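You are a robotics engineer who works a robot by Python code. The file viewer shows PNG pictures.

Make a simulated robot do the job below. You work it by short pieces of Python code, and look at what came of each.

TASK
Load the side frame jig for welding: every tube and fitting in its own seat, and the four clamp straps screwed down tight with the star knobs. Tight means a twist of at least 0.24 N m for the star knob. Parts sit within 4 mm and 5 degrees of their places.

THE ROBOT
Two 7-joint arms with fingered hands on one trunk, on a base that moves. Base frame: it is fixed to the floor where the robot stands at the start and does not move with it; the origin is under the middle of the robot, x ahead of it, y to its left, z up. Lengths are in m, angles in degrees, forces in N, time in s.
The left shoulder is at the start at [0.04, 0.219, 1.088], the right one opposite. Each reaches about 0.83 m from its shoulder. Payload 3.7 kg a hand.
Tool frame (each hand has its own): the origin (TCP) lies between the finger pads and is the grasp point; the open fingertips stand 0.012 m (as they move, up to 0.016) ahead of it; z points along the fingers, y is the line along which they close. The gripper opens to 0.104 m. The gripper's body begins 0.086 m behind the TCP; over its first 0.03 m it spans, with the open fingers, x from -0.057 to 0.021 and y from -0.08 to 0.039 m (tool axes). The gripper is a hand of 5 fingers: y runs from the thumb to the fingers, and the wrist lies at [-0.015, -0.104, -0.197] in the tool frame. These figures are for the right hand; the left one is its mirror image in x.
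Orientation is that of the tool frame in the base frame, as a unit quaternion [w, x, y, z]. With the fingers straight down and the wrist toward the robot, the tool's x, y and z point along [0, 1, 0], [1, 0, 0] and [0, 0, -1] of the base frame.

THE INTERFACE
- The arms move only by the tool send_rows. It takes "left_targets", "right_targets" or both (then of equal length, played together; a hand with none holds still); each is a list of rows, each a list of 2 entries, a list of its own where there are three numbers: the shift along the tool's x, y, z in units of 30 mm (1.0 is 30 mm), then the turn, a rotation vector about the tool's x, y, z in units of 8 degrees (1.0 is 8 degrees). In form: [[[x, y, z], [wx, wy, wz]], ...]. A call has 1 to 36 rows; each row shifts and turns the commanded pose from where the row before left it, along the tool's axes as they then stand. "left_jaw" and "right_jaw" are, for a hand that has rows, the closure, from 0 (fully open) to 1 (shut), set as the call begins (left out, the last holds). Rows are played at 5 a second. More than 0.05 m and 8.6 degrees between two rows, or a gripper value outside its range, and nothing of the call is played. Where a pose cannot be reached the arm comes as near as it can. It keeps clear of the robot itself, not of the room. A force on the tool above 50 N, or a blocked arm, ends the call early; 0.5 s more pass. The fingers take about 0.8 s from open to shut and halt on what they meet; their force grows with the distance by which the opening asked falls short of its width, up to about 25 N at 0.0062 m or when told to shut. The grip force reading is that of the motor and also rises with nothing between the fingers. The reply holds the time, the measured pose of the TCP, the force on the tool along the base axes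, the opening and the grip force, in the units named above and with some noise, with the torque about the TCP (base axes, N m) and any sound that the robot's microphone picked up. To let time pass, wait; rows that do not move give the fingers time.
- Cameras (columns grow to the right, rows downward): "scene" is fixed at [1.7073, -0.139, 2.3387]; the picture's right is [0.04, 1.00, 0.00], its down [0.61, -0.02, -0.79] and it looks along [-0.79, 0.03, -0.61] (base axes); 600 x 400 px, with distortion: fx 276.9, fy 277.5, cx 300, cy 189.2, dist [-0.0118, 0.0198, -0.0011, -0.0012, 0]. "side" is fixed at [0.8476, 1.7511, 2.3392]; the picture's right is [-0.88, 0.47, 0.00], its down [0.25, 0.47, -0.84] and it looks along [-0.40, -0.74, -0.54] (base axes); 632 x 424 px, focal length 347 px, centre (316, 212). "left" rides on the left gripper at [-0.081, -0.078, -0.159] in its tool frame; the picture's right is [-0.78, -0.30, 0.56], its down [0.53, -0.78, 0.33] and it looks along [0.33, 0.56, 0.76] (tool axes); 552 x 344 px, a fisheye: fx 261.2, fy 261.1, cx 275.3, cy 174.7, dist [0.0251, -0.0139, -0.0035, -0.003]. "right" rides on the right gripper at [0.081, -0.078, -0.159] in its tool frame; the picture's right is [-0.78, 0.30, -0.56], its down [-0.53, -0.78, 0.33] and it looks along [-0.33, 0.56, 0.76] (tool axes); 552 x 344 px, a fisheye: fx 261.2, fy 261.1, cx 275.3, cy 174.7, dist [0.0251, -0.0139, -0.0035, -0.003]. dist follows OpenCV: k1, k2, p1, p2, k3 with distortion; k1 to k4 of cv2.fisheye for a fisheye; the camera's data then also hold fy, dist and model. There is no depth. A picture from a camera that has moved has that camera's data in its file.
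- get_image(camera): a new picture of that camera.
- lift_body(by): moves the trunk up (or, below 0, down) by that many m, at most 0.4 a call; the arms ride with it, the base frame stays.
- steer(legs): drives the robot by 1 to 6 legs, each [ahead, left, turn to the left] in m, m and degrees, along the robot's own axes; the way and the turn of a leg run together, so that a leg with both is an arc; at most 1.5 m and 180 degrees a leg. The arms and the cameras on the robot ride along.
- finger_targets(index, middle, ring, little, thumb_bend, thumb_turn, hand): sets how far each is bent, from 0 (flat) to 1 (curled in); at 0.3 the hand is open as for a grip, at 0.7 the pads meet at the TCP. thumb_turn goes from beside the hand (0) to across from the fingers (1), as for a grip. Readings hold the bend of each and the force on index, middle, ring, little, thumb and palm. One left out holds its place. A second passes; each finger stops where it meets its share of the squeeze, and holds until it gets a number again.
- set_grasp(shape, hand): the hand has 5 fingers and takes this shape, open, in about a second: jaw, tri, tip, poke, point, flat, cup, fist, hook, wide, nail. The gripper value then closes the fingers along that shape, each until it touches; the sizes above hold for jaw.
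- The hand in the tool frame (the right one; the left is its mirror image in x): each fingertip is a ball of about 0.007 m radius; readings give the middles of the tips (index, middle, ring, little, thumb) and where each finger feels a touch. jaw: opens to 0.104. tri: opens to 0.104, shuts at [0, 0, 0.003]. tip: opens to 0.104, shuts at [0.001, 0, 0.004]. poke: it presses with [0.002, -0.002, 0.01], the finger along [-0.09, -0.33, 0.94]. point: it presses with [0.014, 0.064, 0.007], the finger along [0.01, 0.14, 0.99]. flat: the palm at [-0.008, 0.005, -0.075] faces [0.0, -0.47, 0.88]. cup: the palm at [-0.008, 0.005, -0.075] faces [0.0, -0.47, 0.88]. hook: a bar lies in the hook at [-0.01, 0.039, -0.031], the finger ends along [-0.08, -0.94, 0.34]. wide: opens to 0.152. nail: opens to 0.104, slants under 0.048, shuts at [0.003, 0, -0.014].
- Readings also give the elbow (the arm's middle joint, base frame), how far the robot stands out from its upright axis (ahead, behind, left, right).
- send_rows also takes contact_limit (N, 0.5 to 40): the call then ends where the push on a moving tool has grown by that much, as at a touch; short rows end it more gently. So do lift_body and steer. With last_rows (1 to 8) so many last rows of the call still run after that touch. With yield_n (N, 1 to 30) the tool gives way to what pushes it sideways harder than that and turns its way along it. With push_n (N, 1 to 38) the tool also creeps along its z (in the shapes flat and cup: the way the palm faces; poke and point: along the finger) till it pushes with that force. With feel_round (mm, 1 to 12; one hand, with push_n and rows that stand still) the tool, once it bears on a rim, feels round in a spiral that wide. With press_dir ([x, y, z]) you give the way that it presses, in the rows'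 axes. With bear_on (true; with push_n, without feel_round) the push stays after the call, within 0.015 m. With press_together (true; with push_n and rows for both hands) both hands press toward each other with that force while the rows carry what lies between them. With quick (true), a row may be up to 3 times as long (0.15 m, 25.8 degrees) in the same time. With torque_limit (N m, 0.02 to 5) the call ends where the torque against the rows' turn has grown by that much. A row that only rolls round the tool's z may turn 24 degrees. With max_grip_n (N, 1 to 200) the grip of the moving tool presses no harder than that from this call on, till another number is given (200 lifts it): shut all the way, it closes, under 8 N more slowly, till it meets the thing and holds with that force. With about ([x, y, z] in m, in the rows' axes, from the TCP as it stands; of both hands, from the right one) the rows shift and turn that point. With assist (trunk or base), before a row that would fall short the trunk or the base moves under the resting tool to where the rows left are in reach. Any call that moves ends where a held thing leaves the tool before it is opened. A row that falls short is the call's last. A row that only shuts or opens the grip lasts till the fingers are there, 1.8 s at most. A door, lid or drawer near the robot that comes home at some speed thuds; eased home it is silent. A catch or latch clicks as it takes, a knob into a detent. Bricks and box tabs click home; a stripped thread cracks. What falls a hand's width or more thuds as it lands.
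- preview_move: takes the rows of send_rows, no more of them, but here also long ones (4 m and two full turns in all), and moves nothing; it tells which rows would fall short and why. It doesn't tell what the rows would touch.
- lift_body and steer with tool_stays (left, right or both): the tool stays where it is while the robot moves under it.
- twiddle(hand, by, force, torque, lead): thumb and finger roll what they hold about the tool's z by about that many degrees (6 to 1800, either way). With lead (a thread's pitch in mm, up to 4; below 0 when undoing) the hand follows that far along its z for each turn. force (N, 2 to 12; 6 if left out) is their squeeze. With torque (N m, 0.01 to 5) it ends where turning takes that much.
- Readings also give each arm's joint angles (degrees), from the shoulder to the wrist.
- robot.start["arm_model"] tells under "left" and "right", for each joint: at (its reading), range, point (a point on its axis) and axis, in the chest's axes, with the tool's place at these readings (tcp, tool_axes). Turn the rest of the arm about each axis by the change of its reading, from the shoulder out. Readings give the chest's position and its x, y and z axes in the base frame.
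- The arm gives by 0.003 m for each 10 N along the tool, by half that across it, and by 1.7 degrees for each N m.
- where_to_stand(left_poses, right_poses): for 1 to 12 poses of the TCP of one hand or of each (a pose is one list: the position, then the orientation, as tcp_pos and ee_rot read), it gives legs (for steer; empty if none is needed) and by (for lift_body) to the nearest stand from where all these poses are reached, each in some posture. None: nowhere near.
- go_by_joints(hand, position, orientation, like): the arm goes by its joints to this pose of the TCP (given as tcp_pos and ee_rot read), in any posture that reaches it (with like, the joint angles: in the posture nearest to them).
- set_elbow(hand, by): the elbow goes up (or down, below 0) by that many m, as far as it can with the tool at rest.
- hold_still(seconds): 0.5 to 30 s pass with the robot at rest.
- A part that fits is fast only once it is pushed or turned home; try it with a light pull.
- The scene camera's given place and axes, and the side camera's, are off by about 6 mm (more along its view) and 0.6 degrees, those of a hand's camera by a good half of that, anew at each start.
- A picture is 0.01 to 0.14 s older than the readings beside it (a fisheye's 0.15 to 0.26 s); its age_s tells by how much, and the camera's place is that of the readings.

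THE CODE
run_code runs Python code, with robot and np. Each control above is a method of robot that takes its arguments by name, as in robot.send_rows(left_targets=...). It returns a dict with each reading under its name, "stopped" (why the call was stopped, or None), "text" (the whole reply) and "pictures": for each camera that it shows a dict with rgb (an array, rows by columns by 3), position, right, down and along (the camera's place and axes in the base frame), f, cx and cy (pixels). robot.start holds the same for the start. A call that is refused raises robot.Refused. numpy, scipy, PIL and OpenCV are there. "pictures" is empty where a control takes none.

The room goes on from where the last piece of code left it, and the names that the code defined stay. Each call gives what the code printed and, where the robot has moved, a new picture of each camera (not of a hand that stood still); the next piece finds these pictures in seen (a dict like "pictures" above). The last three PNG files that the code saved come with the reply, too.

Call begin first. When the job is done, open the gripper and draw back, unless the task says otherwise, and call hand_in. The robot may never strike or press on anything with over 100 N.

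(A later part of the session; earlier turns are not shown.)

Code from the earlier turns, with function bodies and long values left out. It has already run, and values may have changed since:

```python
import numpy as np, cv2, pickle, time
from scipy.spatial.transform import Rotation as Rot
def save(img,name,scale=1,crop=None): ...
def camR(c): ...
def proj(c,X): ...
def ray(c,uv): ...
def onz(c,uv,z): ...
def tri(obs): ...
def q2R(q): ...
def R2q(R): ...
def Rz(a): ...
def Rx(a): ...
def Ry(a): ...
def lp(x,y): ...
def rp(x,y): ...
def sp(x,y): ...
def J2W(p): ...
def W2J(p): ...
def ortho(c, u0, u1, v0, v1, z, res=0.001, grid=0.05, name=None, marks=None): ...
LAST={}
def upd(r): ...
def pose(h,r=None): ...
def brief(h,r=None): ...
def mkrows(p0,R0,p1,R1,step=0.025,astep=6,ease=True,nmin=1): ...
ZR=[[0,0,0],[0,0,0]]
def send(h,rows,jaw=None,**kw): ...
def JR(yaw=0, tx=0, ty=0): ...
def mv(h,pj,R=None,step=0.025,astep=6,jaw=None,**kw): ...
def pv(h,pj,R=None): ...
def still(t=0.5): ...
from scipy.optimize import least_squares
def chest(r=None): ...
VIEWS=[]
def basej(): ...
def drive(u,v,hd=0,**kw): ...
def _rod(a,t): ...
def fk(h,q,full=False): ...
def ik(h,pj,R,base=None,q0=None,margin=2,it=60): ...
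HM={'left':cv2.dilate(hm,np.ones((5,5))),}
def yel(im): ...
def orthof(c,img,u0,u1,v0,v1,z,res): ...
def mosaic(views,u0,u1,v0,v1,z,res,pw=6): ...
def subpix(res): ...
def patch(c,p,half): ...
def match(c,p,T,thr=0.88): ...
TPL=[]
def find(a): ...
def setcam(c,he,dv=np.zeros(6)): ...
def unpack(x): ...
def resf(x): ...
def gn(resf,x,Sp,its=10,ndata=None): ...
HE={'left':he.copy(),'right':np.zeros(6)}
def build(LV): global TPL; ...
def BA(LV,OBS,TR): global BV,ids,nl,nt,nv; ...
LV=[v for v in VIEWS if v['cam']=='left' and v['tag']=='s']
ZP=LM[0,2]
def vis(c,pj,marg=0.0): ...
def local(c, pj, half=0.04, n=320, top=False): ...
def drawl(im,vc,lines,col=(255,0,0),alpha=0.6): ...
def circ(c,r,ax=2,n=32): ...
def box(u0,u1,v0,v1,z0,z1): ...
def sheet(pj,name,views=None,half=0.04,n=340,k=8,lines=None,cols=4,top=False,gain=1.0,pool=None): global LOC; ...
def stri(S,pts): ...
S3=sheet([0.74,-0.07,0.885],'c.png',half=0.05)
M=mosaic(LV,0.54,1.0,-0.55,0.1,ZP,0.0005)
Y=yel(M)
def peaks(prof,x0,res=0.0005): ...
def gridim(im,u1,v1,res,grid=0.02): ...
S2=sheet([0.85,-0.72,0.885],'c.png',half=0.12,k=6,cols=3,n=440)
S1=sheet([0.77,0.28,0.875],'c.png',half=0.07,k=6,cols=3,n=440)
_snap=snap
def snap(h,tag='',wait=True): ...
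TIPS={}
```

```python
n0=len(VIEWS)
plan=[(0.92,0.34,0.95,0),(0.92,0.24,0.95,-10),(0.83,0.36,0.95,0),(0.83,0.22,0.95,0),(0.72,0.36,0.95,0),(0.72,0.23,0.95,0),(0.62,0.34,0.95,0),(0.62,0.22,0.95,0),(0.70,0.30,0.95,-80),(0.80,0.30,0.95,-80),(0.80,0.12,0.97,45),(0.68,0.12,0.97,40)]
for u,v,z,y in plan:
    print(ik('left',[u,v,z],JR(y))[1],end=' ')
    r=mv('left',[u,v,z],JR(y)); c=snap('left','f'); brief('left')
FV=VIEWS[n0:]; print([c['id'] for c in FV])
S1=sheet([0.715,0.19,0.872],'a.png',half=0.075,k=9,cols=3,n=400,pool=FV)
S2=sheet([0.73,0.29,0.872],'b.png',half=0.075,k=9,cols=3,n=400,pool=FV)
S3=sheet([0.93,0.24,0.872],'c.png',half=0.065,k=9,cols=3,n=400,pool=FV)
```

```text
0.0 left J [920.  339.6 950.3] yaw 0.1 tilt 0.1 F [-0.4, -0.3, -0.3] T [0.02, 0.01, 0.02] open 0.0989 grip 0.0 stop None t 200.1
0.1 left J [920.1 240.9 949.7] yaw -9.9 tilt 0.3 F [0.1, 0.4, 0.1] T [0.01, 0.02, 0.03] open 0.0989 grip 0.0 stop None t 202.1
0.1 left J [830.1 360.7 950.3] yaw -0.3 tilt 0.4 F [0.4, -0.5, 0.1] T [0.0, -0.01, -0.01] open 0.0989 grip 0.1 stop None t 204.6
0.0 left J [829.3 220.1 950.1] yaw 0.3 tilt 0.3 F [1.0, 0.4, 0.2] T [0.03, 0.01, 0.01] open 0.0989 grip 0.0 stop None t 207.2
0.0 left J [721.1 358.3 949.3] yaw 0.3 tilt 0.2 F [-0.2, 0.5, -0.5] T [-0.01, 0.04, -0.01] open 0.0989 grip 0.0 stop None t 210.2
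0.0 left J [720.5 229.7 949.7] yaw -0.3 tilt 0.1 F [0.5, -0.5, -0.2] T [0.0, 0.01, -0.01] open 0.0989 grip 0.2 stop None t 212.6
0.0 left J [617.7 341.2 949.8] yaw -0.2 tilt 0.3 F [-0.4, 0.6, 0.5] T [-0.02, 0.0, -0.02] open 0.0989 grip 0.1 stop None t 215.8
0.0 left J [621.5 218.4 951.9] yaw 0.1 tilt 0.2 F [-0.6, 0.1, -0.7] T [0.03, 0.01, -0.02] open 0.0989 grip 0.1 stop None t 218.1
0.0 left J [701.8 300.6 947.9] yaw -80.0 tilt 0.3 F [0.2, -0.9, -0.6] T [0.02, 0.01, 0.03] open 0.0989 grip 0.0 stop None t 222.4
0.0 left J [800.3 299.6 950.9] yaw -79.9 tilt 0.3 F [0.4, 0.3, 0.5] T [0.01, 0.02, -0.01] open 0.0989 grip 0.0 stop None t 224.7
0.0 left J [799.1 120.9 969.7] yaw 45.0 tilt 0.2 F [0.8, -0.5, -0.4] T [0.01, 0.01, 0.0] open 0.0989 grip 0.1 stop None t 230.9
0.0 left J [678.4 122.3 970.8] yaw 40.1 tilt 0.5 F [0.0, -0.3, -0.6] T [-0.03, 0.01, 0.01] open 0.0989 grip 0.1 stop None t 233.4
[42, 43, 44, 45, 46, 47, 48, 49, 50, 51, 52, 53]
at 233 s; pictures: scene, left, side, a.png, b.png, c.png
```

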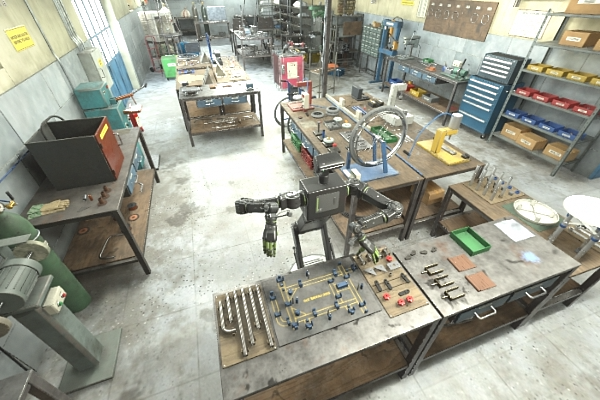

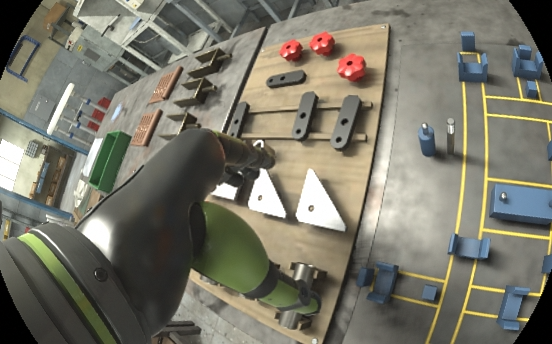

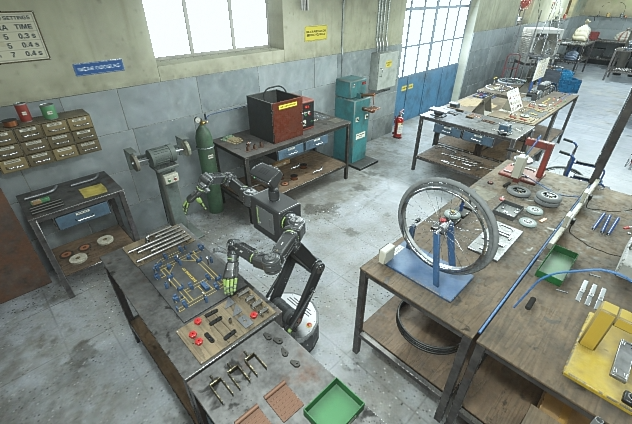

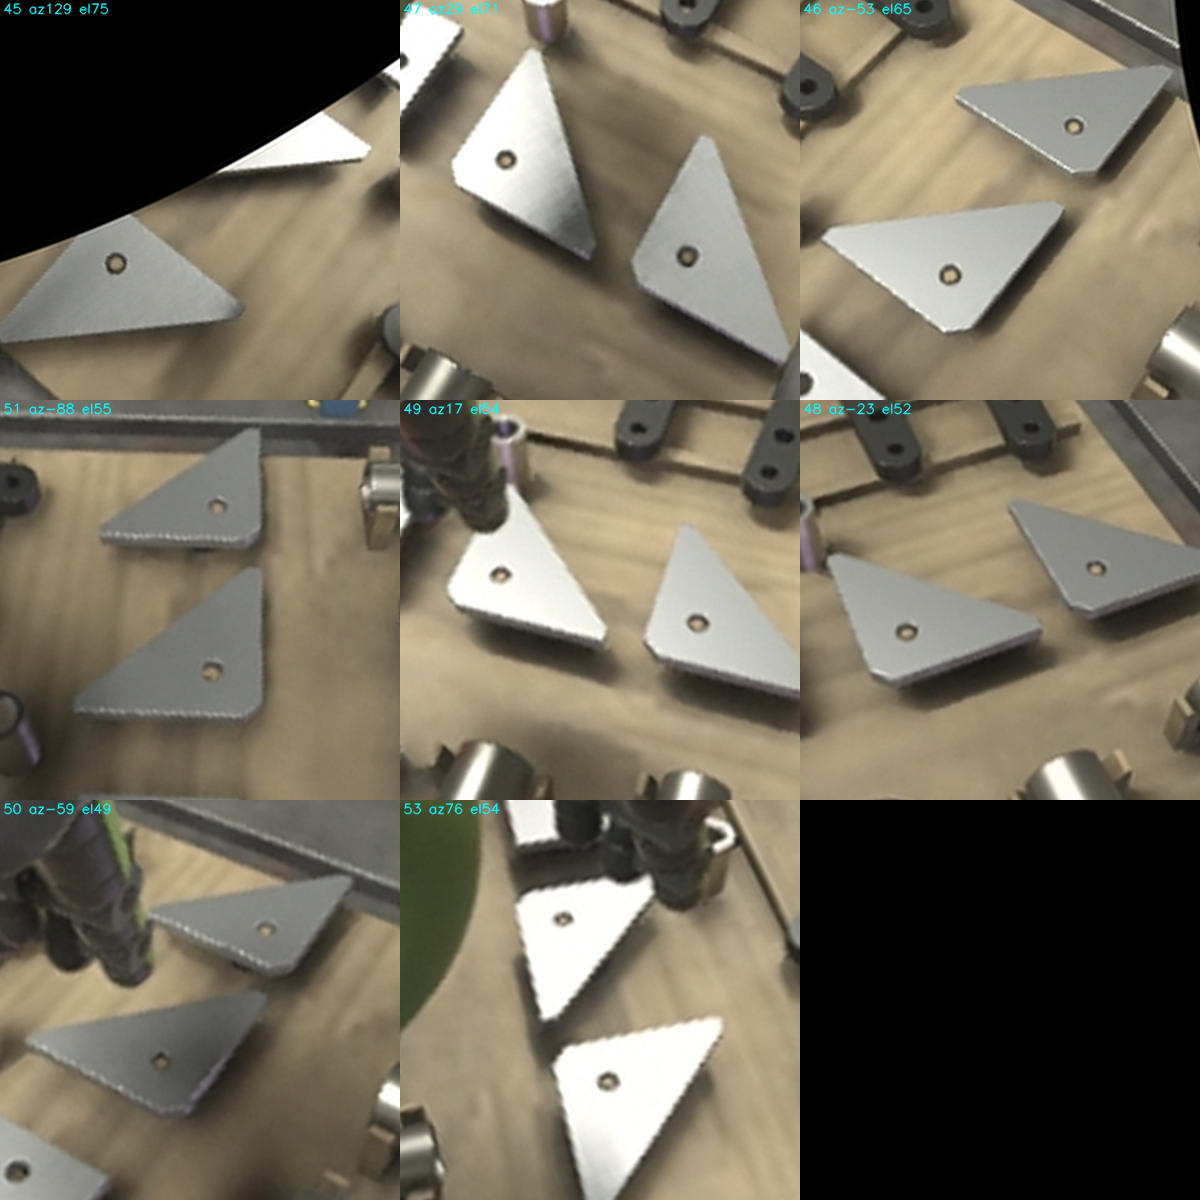

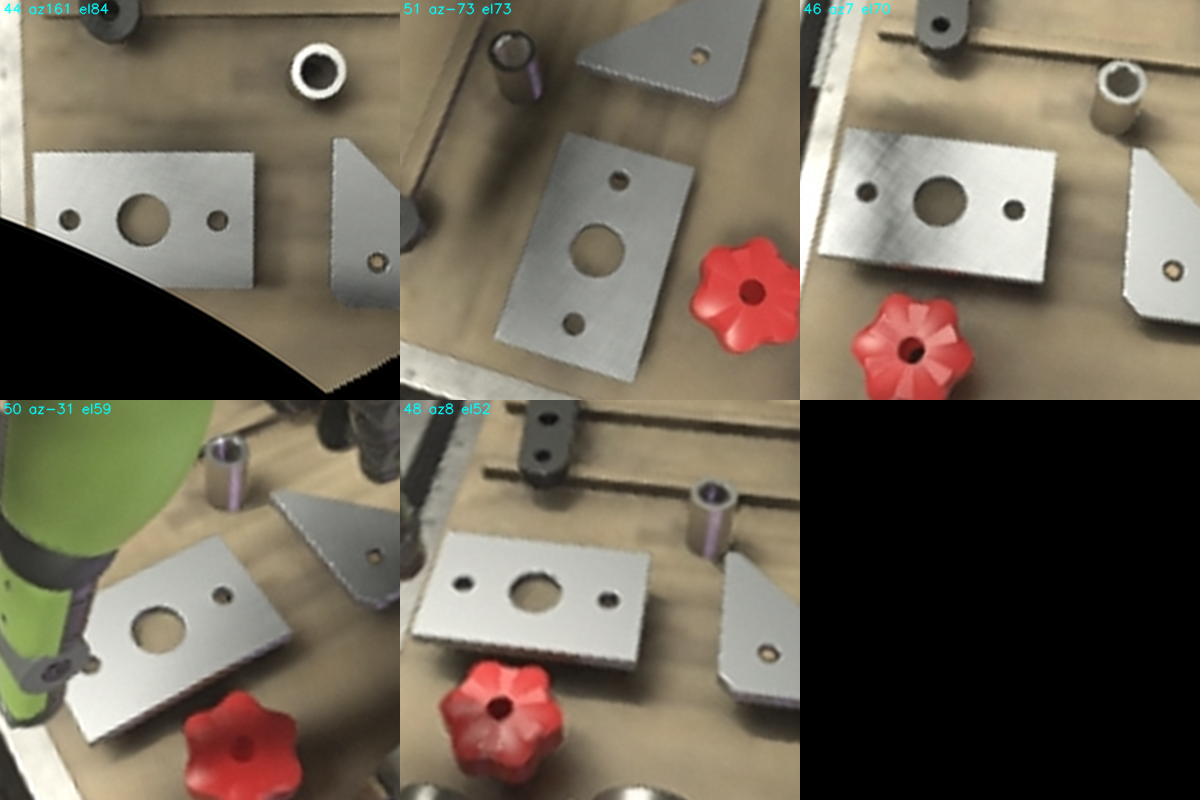

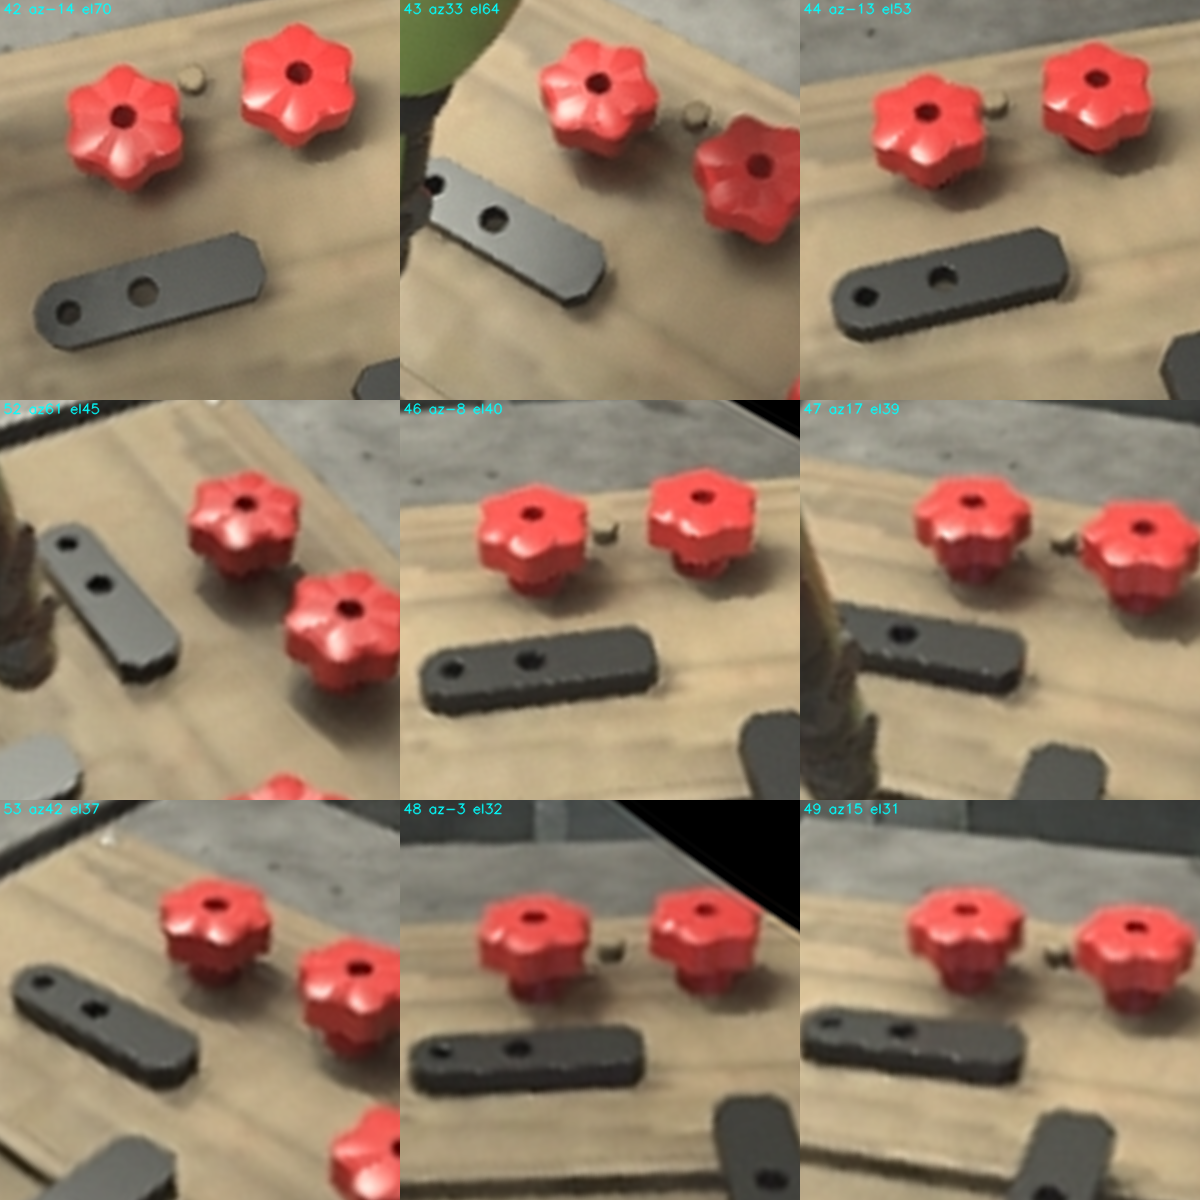

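```python
print('gusset R hole'); g2=stri(S1,[(116,263),(688,256),(1074,127),(218,506),(698,623),(1096,568),(266,929),(608,1081)])
print('gusset L hole'); g1=stri(S1,[(506,159),(950,274),(212,671),(501,574),(907,631),(161,1061),(564,918)])
print('gusset L tip u'); stri(S1,[(531,49),(824,236),(77,707),(830,555),(27,1040)])
print('plate big'); pl=stri(S2,[(143,219),(597,250),(940,201),(158,629),(535,592)])
print('plate L'); stri(S2,[(69,219),(573,324),(867,191),(463,583)])
print('plate R'); stri(S2,[(217,220),(619,180),(1014,209),(223,595),(608,599)])
print('bush top'); bu=stri(S2,[(318,71),(511,51),(1122,82),(226,449),(714,493)])
print('knob near'); k4=stri(S2,[(752,292),(911,350),(242,747),(500,707)])
print('knob 1'); k1=stri(S3,[(123,117),(598,83),(927,112),(245,503),(532,513),(972,501),(215,904),(533,917),(966,909)])
print('knob 2'); k2=stri(S3,[(298,72),(759,165),(1096,78),(349,608),(702,496),(1142,527),(359,968),(706,909),(1135,927)])
print('flat strap small'); stri(S3,[(68,312),(434,184),(866,296),(67,543),(452,669),(42,982),(440,1052)])
print('flat strap big'); stri(S3,[(143,292),(493,219),(942,276),(98,584),(530,661),(903,634),(94,1009),(517,1049),(902,1030)])
print('peg top'); stri(S3,[(192,77),(695,114),(995,101),(606,529),(611,947)])
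S1=sheet([0.83,0.17,0.875],'a.png',half=0.06,k=9,cols=3,n=400,pool=FV)
S2=sheet([0.615,0.17,0.875],'b.png',half=0.07,k=6,cols=3,n=400,pool=FV)
S3=sheet([0.615,0.29,0.875],'c.png',half=0.07,k=6,cols=3,n=400,pool=FV+LV)
```

```text
gusset R hole
[708.8 151.6 880.3] 4.6
gusset L hole
[709.2 226.4 880.2] 3.9
gusset L tip u
[753.2 242.3 880.8] 3.3
plate big
[723.7 311.2 880.1] 4.6
plate L
[723.9 338.1 880.8] 4.5
plate R
[723.7 284.2 881.1] 4.7
bush top
[776.  250.2 889. ] 4.1
knob near
[669.5 311.4 889.1] 4.1
knob 1
[958.  258.7 888.2] 5.8
knob 2
[960.  200.6 888.3] 4.5
flat strap small
[905.  288.9 869.9] 6.3
flat strap big
[905.7 264.9 870.3] 6.8
peg top
[978.8 231.4 864.7] 4.5
at 233 s; pictures: a.png, b.png, c.png
```

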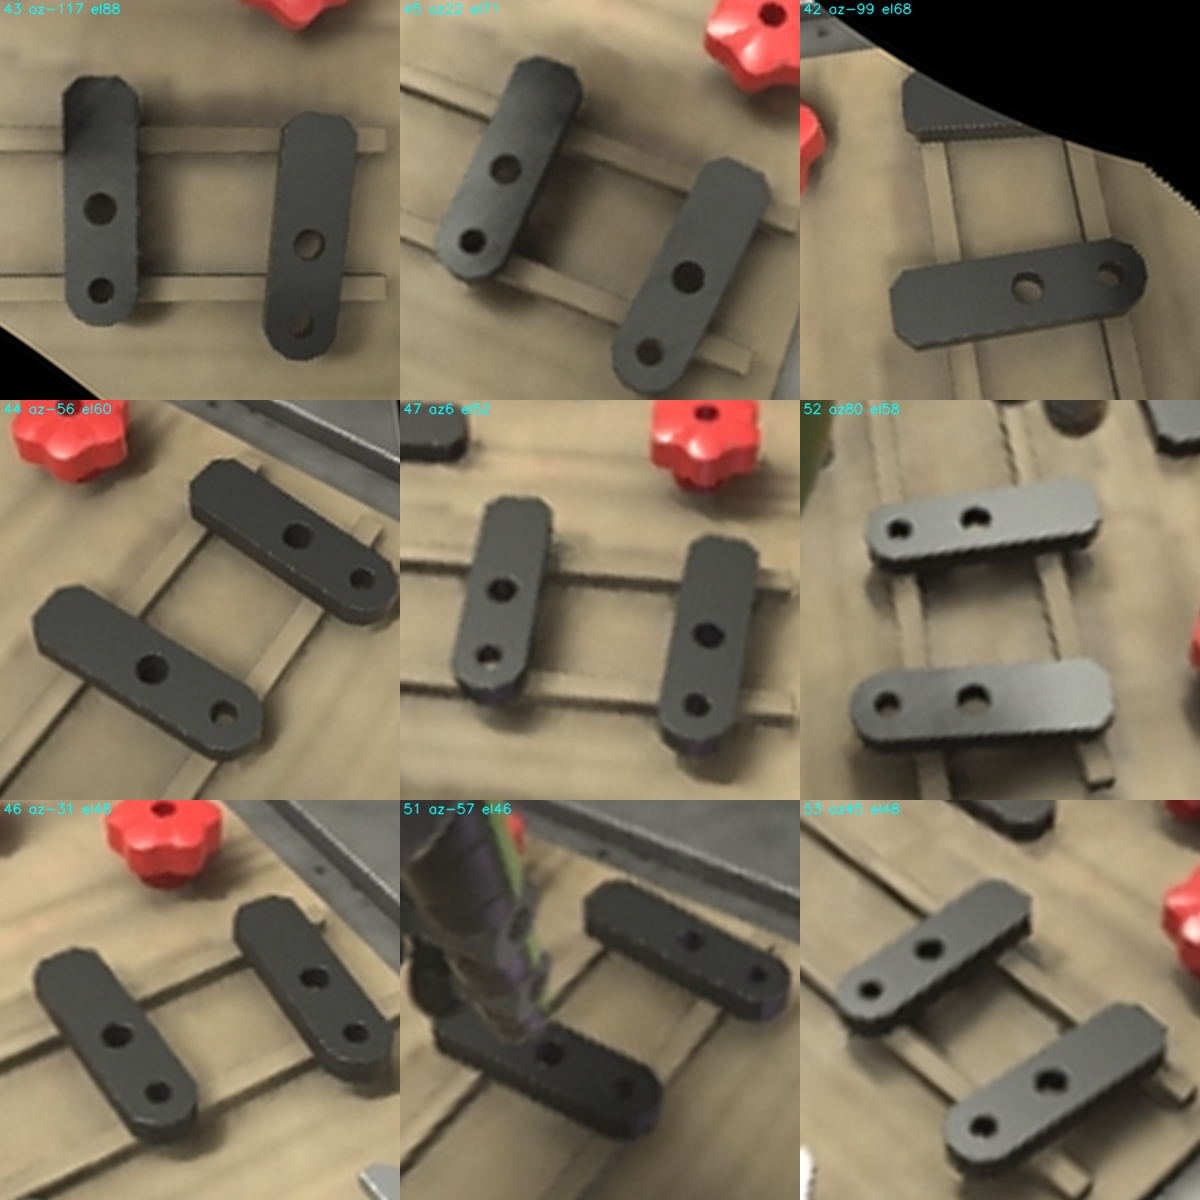

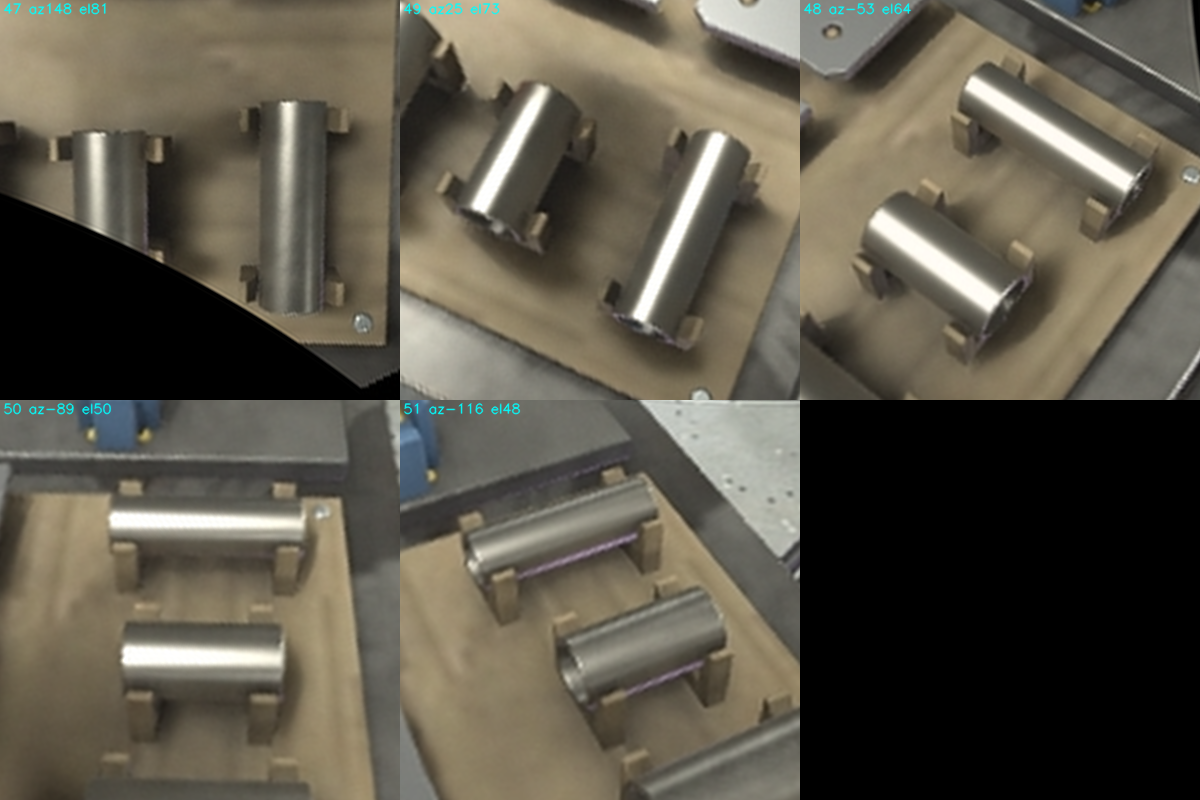

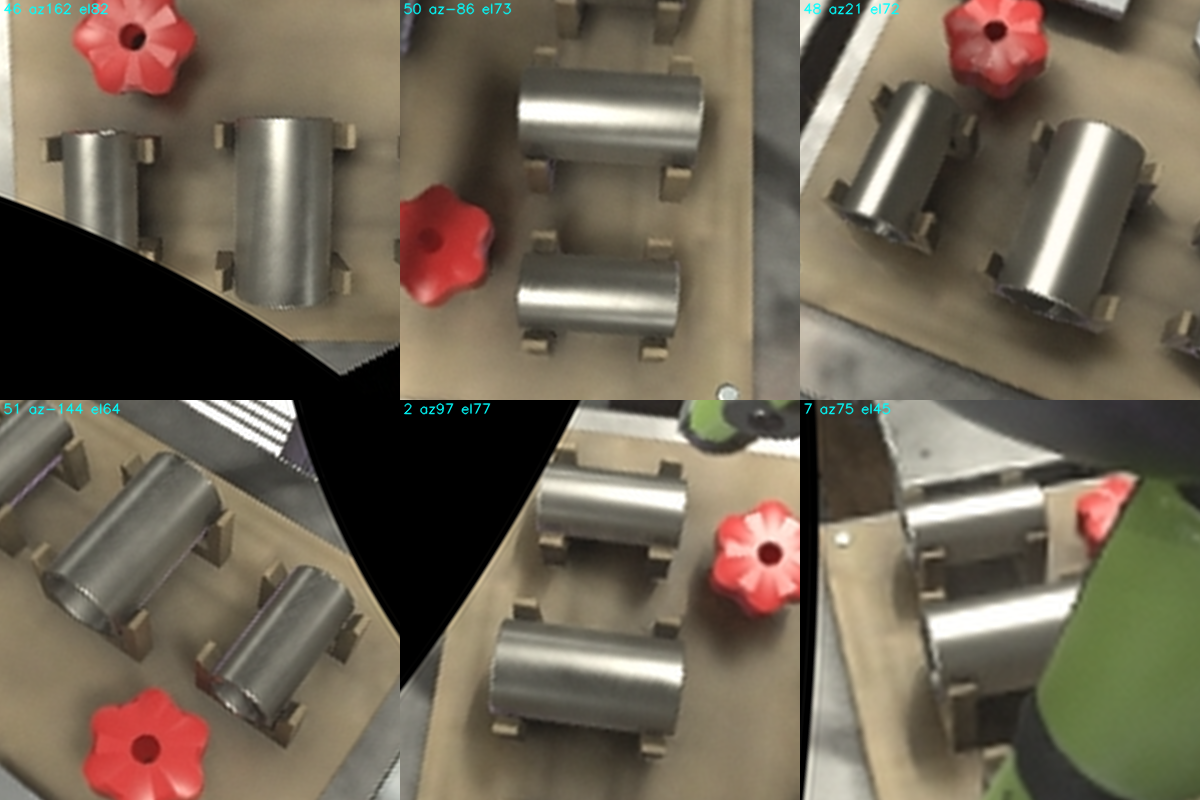

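```python
LV=[v for v in VIEWS if v['cam']=='left' and v['tag'] in('s','f')]
OBS,TR=build(LV); print(len(OBS),len(TR))
SP,SA=0.0008,0.0012
he,dv,Lm=BA(LV,OBS,TR); HE['left']=he.copy(); LM=Lm.copy(); ZP=LM[0,2]
def locate(c,apply=True,thr=0.88,quiet=False):
    # refine a view's pose on the yellow landmarks
    ob=[(i,match(c,p,TPL[i],thr)) for i,p in enumerate(LM)]; ob=[o for o in ob if o[1] is not None]
    if len(ob)<3: 
        print('few landmarks',len(ob)); return None
    X=J2W(LM[[o[0] for o in ob]]); uv=np.array([o[1] for o in ob]); cc=dict(c)
    def f(x):
        setcam(cc,HE[c['cam']],x*1e-3); return np.concatenate([((proj(cc,X)-uv)/0.2).ravel(),x/np.array([1.0]*3+[1.2]*3)])
    s=least_squares(f,np.zeros(6),loss='soft_l1',f_scale=1.5)
    if apply: setcam(c,HE[c['cam']],s.x*1e-3); c['dv']=s.x*1e-3
    d=s.x[:3]*1e-3+np.cross(s.x[3:]*1e-3,c['tcp']-c['p0'])
    if not quiet: print('n',len(ob),'tcp err J mm',np.round(W2J(d)*1e3,2),'rot',np.round(np.degrees(s.x[3:]*1e-3),2),'res',np.round(np.median(np.abs(s.fun[:-6]))*.2,2))
    return W2J(d)
r=mv('left',[0.76,0.02,0.98],JR(0))
for k in range(4):
    c=snap('left','t'); brief('left'); locate(c)
for d in ([0.003,0,0],[-0.003,0,0],[0,0.003,0],[0,-0.003,0],[0,0,0.003],[0,0,-0.003]):
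    r=mv('left',np.array([0.76,0.02,0.98])+d,JR(0)); c=snap('left','t'); brief('left'); locate(c)
```

```text
376 1381
rms 0.6130474585304395 0.2341228058135698
he mm [-2.0518 -1.6214  2.7214] deg [-0.1966  0.1179 -0.4465] z 0.8629474280848695
sd [0.4589 0.3168 0.5776 0.37   0.3722 0.3811 0.7245]
[[ 2.   -1.25 -0.19  0.5  -0.01  0.03 -0.06]
 [ 3.    0.16  1.01  0.52  0.06 -0.01  0.06]
 [ 4.   -0.   -0.38  0.17 -0.01 -0.   -0.03]
 [ 5.   -0.   -0.16  0.38  0.06 -0.   -0.05]
 [ 6.    0.21 -0.16  0.42  0.03  0.03  0.11]
 [ 7.   -0.12 -0.68  1.05  0.1  -0.02 -0.01]
 [ 8.   -0.2  -0.54 -0.34  0.05 -0.03 -0.05]
 [ 9.    0.78  0.37 -0.81 -0.04 -0.02 -0.02]
 [10.    1.06  0.31 -1.2  -0.08  0.03 -0.01]
 [11.   -0.05  0.17  0.    0.08  0.1  -0.01]
 [12.   -0.61 -0.35  1.42  0.05  0.03  0.01]
 [13.    0.36 -0.23  0.83 -0.04 -0.02 -0.02]
 [14.   -0.25 -0.57 -0.07 -0.06  0.02 -0.04]
 [15.    0.49  0.4  -0.31  0.02  0.   -0.15]
 [16.    0.85  0.48  0.14 -0.02  0.04 -0.02]
 [17.   -0.27  0.45  0.06 -0.01  0.03  0.02]
 [18.   -0.71  0.53  0.31  0.01  0.01 -0.  ]
 [19.   -0.16  0.34  0.02  0.02  0.06  0.02]
 [20.    0.36 -0.9  -0.73 -0.02  0.04 -0.07]
 [21.   -0.32  0.02 -0.29  0.01  0.05  0.04]
 [22.    0.07 -0.28 -0.05 -0.04 -0.03  0.07]
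 [23.   -0.09 -0.55 -0.82 -0.03 -0.01 -0.02]
 [24.   -0.46  0.28  0.59 -0.02 -0.08  0.12]
 [25.   -0.07 -0.04  0.47  0.   -0.02 -0.06]
 [26.   -0.05 -0.41 -0.15  0.01  0.01  0.06]
 [27.    0.32  0.22 -0.66 -0.04 -0.02 -0.02]
 [28.   -0.4  -0.13 -0.35  0.09 -0.04  0.06]
 [29.   -0.52  0.57  1.03  0.01 -0.01  0.06]
 [30.   -1.15  0.72 -1.04  0.01 -0.06  0.  ]
 [31.    0.01 -0.21  0.34  0.02  0.    0.04]
 [32.   -0.19 -1.27  0.72  0.04 -0.08 -0.02]
 [33.    0.69  0.55  0.09  0.02 -0.09  0.03]
 [34.   -0.33 -0.31  0.17 -0.06 -0.03  0.09]
 [35.   -0.68  1.31  0.49 -0.04  0.11  0.06]
 [36.    0.84 -0.26 -1.07 -0.03 -0.   -0.03]
 [37.    0.36  0.97 -0.35 -0.04 -0.07 -0.03]
 [42.    0.47  0.17  0.69  0.02 -0.05  0.02]
 [43.   -0.06 -0.43 -0.5   0.01 -0.03 -0.01]
 [44.    0.67  0.51 -0.6   0.03  0.01 -0.02]
 [45.    0.65  0.07 -0.81 -0.06  0.    0.02]
 [46.    0.18 -0.34  0.02  0.04  0.01 -0.07]
 [47.   -0.59 -0.31 -0.56  0.03 -0.07  0.02]
 [48.   -0.2  -1.59 -0.03 -0.03 -0.06 -0.03]
 [49.   -0.8  -0.64  0.49  0.01  0.03 -0.08]
 [50.    0.35  0.1  -0.35  0.05  0.02  0.02]
 [51.    0.06  0.25 -0.6   0.03  0.02  0.03]
 [52.    0.16  0.18  0.52  0.02 -0.01 -0.02]
 [53.    0.45  0.97  0.24  0.02  0.01  0.02]]
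left J [758.6  18.2 977.6] yaw -0.2 tilt 0.1 F [0.0, -0.2, 0.0] T [-0.03, 0.01, -0.01] open 0.0989 grip 0.0 stop None t 236.2
n 19 tcp err J mm [-0.96 -0.23  0.73] rot [-0.03  0.    0.01] res 0.03
left J [758.5  18.3 977.6] yaw -0.2 tilt 0.1 F [0.2, -0.3, 0.5] T [-0.02, 0.0, 0.01] open 0.0989 grip 0.1 stop None t 236.7
n 19 tcp err J mm [-0.99 -0.3   0.65] rot [-0.03  0.    0.02] res 0.03
left J [758.5  18.4 977.7] yaw -0.2 tilt 0.1 F [-0.5, -0.5, -0.5] T [0.0, 0.0, 0.0] open 0.0989 grip 0.0 stop None t 237.2
n 19 tcp err J mm [-0.96 -0.3   0.58] rot [-0.03  0.01  0.03] res 0.03
left J [758.5  18.3 977.7] yaw -0.2 tilt 0.1 F [-1.0, -0.2, 0.1] T [0.0, 0.01, 0.0] open 0.0989 grip 0.1 stop None t 237.7
n 19 tcp err J mm [-0.96 -0.25  0.59] rot [-0.03  0.    0.03] res 0.03
left J [763.7  19.7 980.7] yaw -0.2 tilt 0.1 F [-0.1, -0.6, 0.3] T [0.0, -0.02, -0.03] open 0.0989 grip 0.1 stop None t 239.0
n 17 tcp err J mm [-1.07  0.1   0.01] rot [-0.01  0.02  0.  ] res 0.03
left J [758.2  20.  982.1] yaw 0.4 tilt 0.3 F [0.0, 0.8, -0.1] T [0.0, 0.04, -0.03] open 0.0989 grip 0.0 stop None t 240.0
n 19 tcp err J mm [0.34 0.36 0.66] rot [ 0.01 -0.01 -0.07] res 0.03
left J [759.7  23.6 977.9] yaw -0.1 tilt 0.1 F [0.3, -1.0, 0.1] T [0.01, -0.01, 0.0] open 0.0989 grip 0.1 stop None t 241.2
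n 18 tcp err J mm [ 0.05  0.66 -0.53] rot [ 0.01 -0.03  0.02] res 0.04
left J [761.   17.5 979.3] yaw -0.1 tilt 0.1 F [0.4, 0.6, -0.2] T [-0.01, 0.0, -0.03] open 0.0989 grip 0.1 stop None t 242.3
n 18 tcp err J mm [-0.53  0.8   0.91] rot [ 0.01  0.   -0.05] res 0.03
left J [760.4  19.5 984.5] yaw -0.1 tilt 0.1 F [-0.3, -0.8, 0.2] T [0.01, -0.02, 0.0] open 0.0989 grip 0.1 stop None t 243.3
n 19 tcp err J mm [-0.35  0.37 -0.87] rot [-0.03  0.01  0.08] res 0.03
left J [758.8  20.4 976.8] yaw -0.1 tilt 0.1 F [0.5, 0.7, -0.5] T [-0.01, 0.01, -0.01] open 0.0989 grip 0.0 stop None t 244.5
n 19 tcp err J mm [-0.37  0.42 -0.88] rot [ 0.05 -0.01  0.03] res 0.04
at 244 s; pictures: scene, left, side
```

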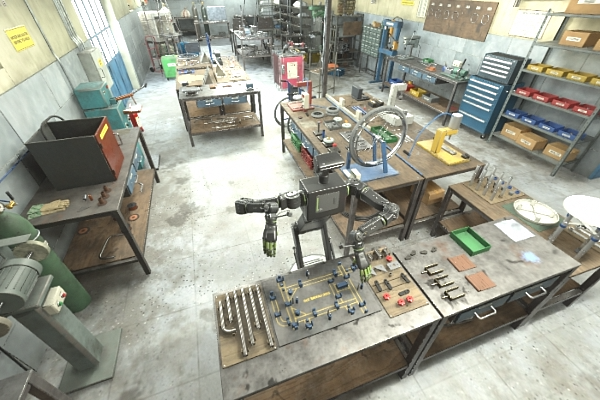

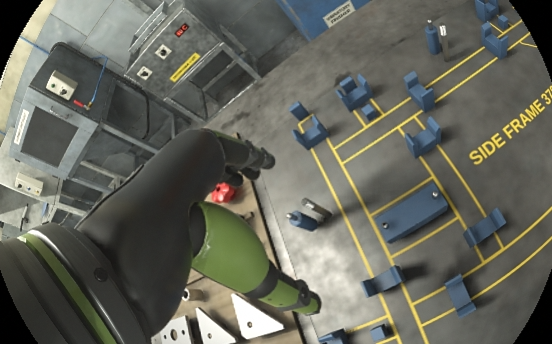

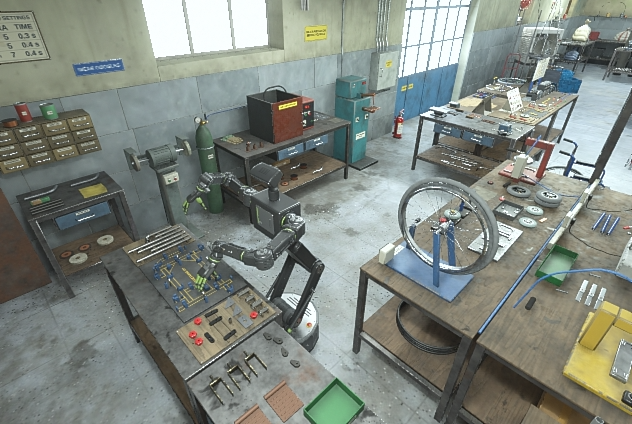

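```python
def rel(h,dj=(0,0,0),drot=(0,0,0),n=1,jaw=None,**kw):
    p,R=pose(h); R1=Rot.from_rotvec(np.radians(J2W(drot))).as_matrix()@R
    return send(h,mkrows(p,R,p+J2W(dj),R1,0.025,6,False,n),jaw,**kw)
def truepose(c):
    dv=c.get('dv',np.zeros(6)); Rd=Rot.from_rotvec(dv[3:]).as_matrix()
    return c['p0']+dv[:3]+Rd@(c['tcp']-c['p0']), Rd@c['Rt']
cum=np.zeros(3); t0=None
for d in [[0,0,0]]+[[0.0005,0,0]]*5+[[-0.0005,0,0]]*5+[[0,0.0005,0]]*4+[[0,-0.0005,0]]*4+[[0,0,0]]*2+[[0,0,-0.002]]*4:
    rel('left',d); cum+=d; c=snap('left','t'); locate(c,quiet=True); tp=W2J(truepose(c)[0]); rp_=W2J(c['tcp'])
    if t0 is None: t0=tp.copy()
    print('cmd',np.round(cum*1e3,1),'true',np.round((tp-t0)*1e3,2),'read',np.round((rp_-t0)*1e3,2),LAST['left_joint angles'],LAST['chest position'])
    VIEWS.pop()
```

```text
cmd [0. 0. 0.] true [0. 0. 0.] read [ 0.72 -0.02  0.06] [90.0, 21.5, -97.1, 98.8, 51.9, -76.4, 84.3] [0.2206, 0.0647, 1.2134]
cmd [0.5 0.  0. ] true [-0.05 -0.08  0.06] read [ 0.7  -0.11  0.06] [90.0, 21.5, -97.1, 98.8, 51.9, -76.4, 84.3] [0.2206, 0.0647, 1.2134]
cmd [1. 0. 0.] true [ 1.63 -0.42  1.62] read [1.89 0.05 1.06] [89.9, 21.4, -97.0, 98.5, 51.9, -76.3, 84.1] [0.2206, 0.0647, 1.2134]
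cmd [1.5 0.  0. ] true [ 1.62 -0.31  1.64] read [1.92 0.15 1.06] [89.9, 21.4, -97.0, 98.4, 51.9, -76.3, 84.1] [0.2206, 0.0647, 1.2134]
cmd [2. 0. 0.] true [ 4.3  -0.04 -0.58] read [ 4.09 -0.3  -0.24] [89.9, 21.3, -97.0, 98.1, 52.0, -76.1, 83.9] [0.2206, 0.0647, 1.2134]
cmd [2.5 0.  0. ] true [ 4.11 -0.07 -0.57] read [ 4.09 -0.3  -0.24] [89.9, 21.3, -97.0, 98.1, 52.0, -76.1, 83.9] [0.2207, 0.0647, 1.2134]
cmd [2. 0. 0.] true [ 4.09 -0.14 -0.56] read [ 4.09 -0.3  -0.24] [89.9, 21.3, -97.0, 98.1, 52.0, -76.1, 83.9] [0.2207, 0.0647, 1.2134]
cmd [1.5 0.  0. ] true [ 2.7  -1.72  0.12] read [ 1.77 -1.06  1.46] [90.0, 21.3, -96.9, 98.3, 52.0, -76.3, 84.0] [0.2207, 0.0647, 1.2134]
cmd [1. 0. 0.] true [ 2.65 -1.62  0.04] read [ 1.67 -1.03  1.36] [90.0, 21.3, -96.9, 98.3, 52.0, -76.3, 84.0] [0.2206, 0.0647, 1.2134]
cmd [0.5 0.  0. ] true [ 1.8  -0.37  1.05] read [ 0.82 -0.04  0.36] [90.0, 21.3, -96.9, 98.5, 52.0, -76.4, 84.1] [0.2207, 0.0647, 1.2134]
cmd [0. 0. 0.] true [0.99 0.43 0.9 ] read [0.88 0.15 0.86] [89.9, 21.4, -96.9, 98.6, 51.9, -76.5, 84.2] [0.2207, 0.0647, 1.2134]
cmd [0.  0.5 0. ] true [-0.33  0.84  0.88] read [-0.01  0.31  1.26] [89.9, 21.5, -96.9, 98.8, 51.9, -76.5, 84.3] [0.2207, 0.0647, 1.2134]
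cmd [0. 1. 0.] true [-0.36  0.79  0.97] read [-0.04  0.21  1.36] [89.9, 21.5, -96.9, 98.8, 51.9, -76.5, 84.3] [0.2206, 0.0647, 1.2134]
cmd [0.  1.5 0. ] true [-0.29  1.7   1.96] read [0.84 1.41 2.16] [89.9, 21.8, -96.9, 98.9, 51.9, -76.4, 84.1] [0.2206, 0.0647, 1.2134]
cmd [0. 2. 0.] true [-0.27  1.6   2.1 ] read [0.91 1.29 2.26] [89.9, 21.7, -96.9, 98.9, 51.9, -76.4, 84.1] [0.2206, 0.0647, 1.2134]
cmd [0.  1.5 0. ] true [-0.27  1.59  1.99] read [0.91 1.29 2.16] [89.9, 21.7, -96.9, 98.9, 51.9, -76.4, 84.1] [0.2206, 0.0647, 1.2134]
cmd [0. 1. 0.] true [-0.26  1.61  1.98] read [0.91 1.29 2.16] [89.9, 21.7, -96.9, 98.9, 51.9, -76.4, 84.1] [0.2206, 0.0647, 1.2134]
cmd [0.  0.5 0. ] true [0.69 0.54 0.96] read [1.   0.21 0.76] [89.9, 21.6, -96.9, 98.8, 51.9, -76.4, 84.2] [0.2206, 0.0647, 1.2134]
cmd [0. 0. 0.] true [ 0.25 -0.19  0.  ] read [ 0.13 -0.26  1.06] [89.9, 21.5, -96.9, 98.8, 51.9, -76.5, 84.2] [0.2206, 0.0647, 1.2134]
cmd [0. 0. 0.] true [ 0.35 -0.06  0.02] read [ 0.25 -0.19  1.06] [89.9, 21.5, -96.9, 98.8, 51.9, -76.5, 84.2] [0.2206, 0.0647, 1.2134]
cmd [0. 0. 0.] true [ 0.37 -0.04  0.01] read [ 0.25 -0.19  1.06] [89.9, 21.5, -96.9, 98.8, 51.9, -76.5, 84.2] [0.2206, 0.0647, 1.2134]
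cmd [ 0.  0. -2.] true [ 1.54 -0.7   0.29] read [ 1.13  0.28 -0.04] [89.7, 21.5, -97.0, 98.8, 51.6, -76.5, 84.4] [0.2206, 0.0647, 1.2134]
cmd [ 0.  0. -4.] true [-0.41  0.6  -3.47] read [ 0.18  0.25 -3.34] [89.4, 21.5, -97.1, 98.7, 51.4, -76.3, 84.4] [0.2206, 0.0647, 1.2134]
cmd [ 0.  0. -6.] true [-0.59  1.29 -5.19] read [ 0.03  1.13 -4.94] [89.2, 21.5, -97.2, 98.7, 51.1, -76.2, 84.6] [0.2206, 0.0647, 1.2134]
cmd [ 0.  0. -8.] true [ 1.6   0.28 -6.2 ] read [ 1.15 -0.35 -7.04] [89.1, 21.4, -97.2, 98.5, 51.0, -76.1, 84.5] [0.2206, 0.0647, 1.2134]
at 267 s; pictures: scene, left, side
```

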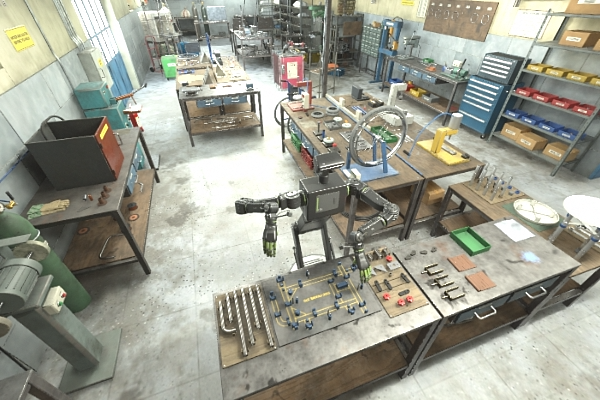

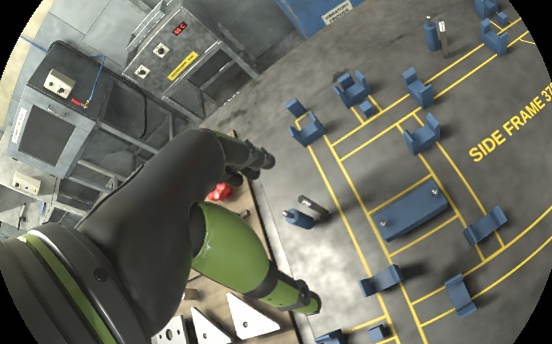

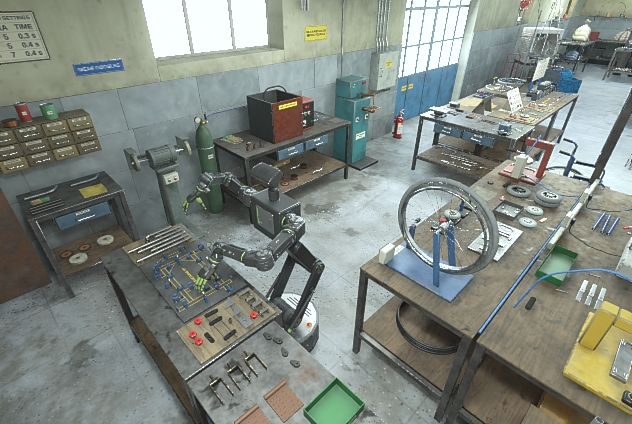

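```python
lib7=r'''
from scipy.ndimage import map_coordinates, gaussian_filter
def resamp(P,ds=0.0012,closed=True):
    P=np.array(P,float); out=[]; tg=[]
    Q=np.vstack([P,P[:1]]) if closed else P
    for a,b in zip(Q[:-1],Q[1:]):
        L=np.linalg.norm(b-a)
        if L<1e-9: continue
        n=max(1,int(round(L/ds)))
        for k in range(n): out.append(a+(b-a)*(k+.5)/n); tg.append((b-a)/L)
    return np.array(out),np.array(tg)
def mk(lines):
    r=[resamp(L,closed=False) for L in lines]; return np.vstack([a for a,b in r]),np.vstack([b for a,b in r])
def closed(P): return np.array(list(P)+[P[0]],float)
def xf(lines,p,R): return [np.asarray(L)@R.T+p for L in lines]
def edges(c,X,T,rng=2.0,mask=None,minG=5):
    # X,T in jig frame; returns ok, edge pixel, normal
    uv=proj(c,J2W(X)); t=proj(c,J2W(X+T*1e-4))-uv; t/=np.linalg.norm(t,axis=1)[:,None]+1e-12; n=np.c_[-t[:,1],t[:,0]]
    s=np.arange(-rng-.5,rng+.51,0.25); S=uv[:,None]+n[:,None]*s[None,:,None]
    if 'sm' not in c: c['sm']=gaussian_filter(c['rgb'].astype(np.float32),(0.5,0.5,0))
    I=np.stack([map_coordinates(c['sm'][...,k],[S[...,1],S[...,0]],order=3 if False else 1,mode='nearest') for k in range(3)],-1)
    G=np.linalg.norm(I[:,4:]-I[:,:-4],axis=-1); sg=s[2:-2]
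    k=(G*np.exp(-0.5*(sg/(rng*1.2))**2)).argmax(1); g=G[np.arange(len(G)),k]
    w=np.clip(G-0.6*g[:,None],0,None)*(np.abs(sg[None]-sg[k][:,None])<=1.0); off=(w*sg).sum(1)/np.maximum(w.sum(1),1e-9)
    m=HM[c['cam']] if mask is None else mask
    xi=np.clip(np.round(uv).astype(int),[0,0],[551,343]); ok=(g>minG)&(m[xi[:,1],xi[:,0]]==0)&(k>0)&(k<len(sg)-1)&(uv[:,0]>2)&(uv[:,0]<549)&(uv[:,1]>2)&(uv[:,1]<341)
    return ok,uv+n*off[:,None],n
def fit(views,model,x0,prior=None,rngs=(3,2,1.5,1.2),mask=None,verbose=True):
    # model(x,c)->(points,tangents) in jig frame
    x=np.array(x0,float); x0=x.copy()
    for rng in rngs:
        E=[edges(c,*model(x,c),rng=rng,mask=mask) for c in views]
        def f(x):
            r=[((proj(c,J2W(model(x,c)[0][ok]))-e[ok])*n[ok]).sum(1) for c,(ok,e,n) in zip(views,E)]
            if prior is not None: r.append((x-x0)/np.array(prior)*0.7)
            return np.concatenate(r)
        s=least_squares(f,x,loss='cauchy',f_scale=0.4,diff_step=None,x_scale=1.0); x=s.x
    if verbose: print('fit',np.round(x,2),'n',len(s.fun),'med',np.round(np.median(np.abs(s.fun)),2))
    return x
def rigid(lines):
    Pm,Tm=mk(lines)
    def model(x,c=None):
        R=Rz(x[3])
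        if len(x)>4: R=Rx(x[4])@Ry(x[5])@R
        return Pm@R.T+np.array(x[:3])*1e-3,Tm@R.T
    return model
def placed(lines,x):
    R=Rz(x[3])
    if len(x)>4: R=Rx(x[4])@Ry(x[5])@R
    return xf(lines,np.array(x[:3])*1e-3,R)
'''
open('lib7.py','w').write(lib7); exec(lib7)
save(gridim(mosaic(FV,0.68,0.76,0.10,0.36,0.8805,0.0002,pw=14),0.76,0.36,0.0002,0.01),'a.png')
save(gridim(mosaic(FV,0.775,0.875,0.10,0.36,0.879,0.0002,pw=14),0.875,0.36,0.0002,0.01),'b.png')
save(gridim(mosaic(FV,0.875,0.995,0.10,0.36,0.885,0.0002,pw=14),0.995,0.36,0.0002,0.01),'c.png')
```

```text
at 267 s; pictures: a.png, b.png, c.png
```

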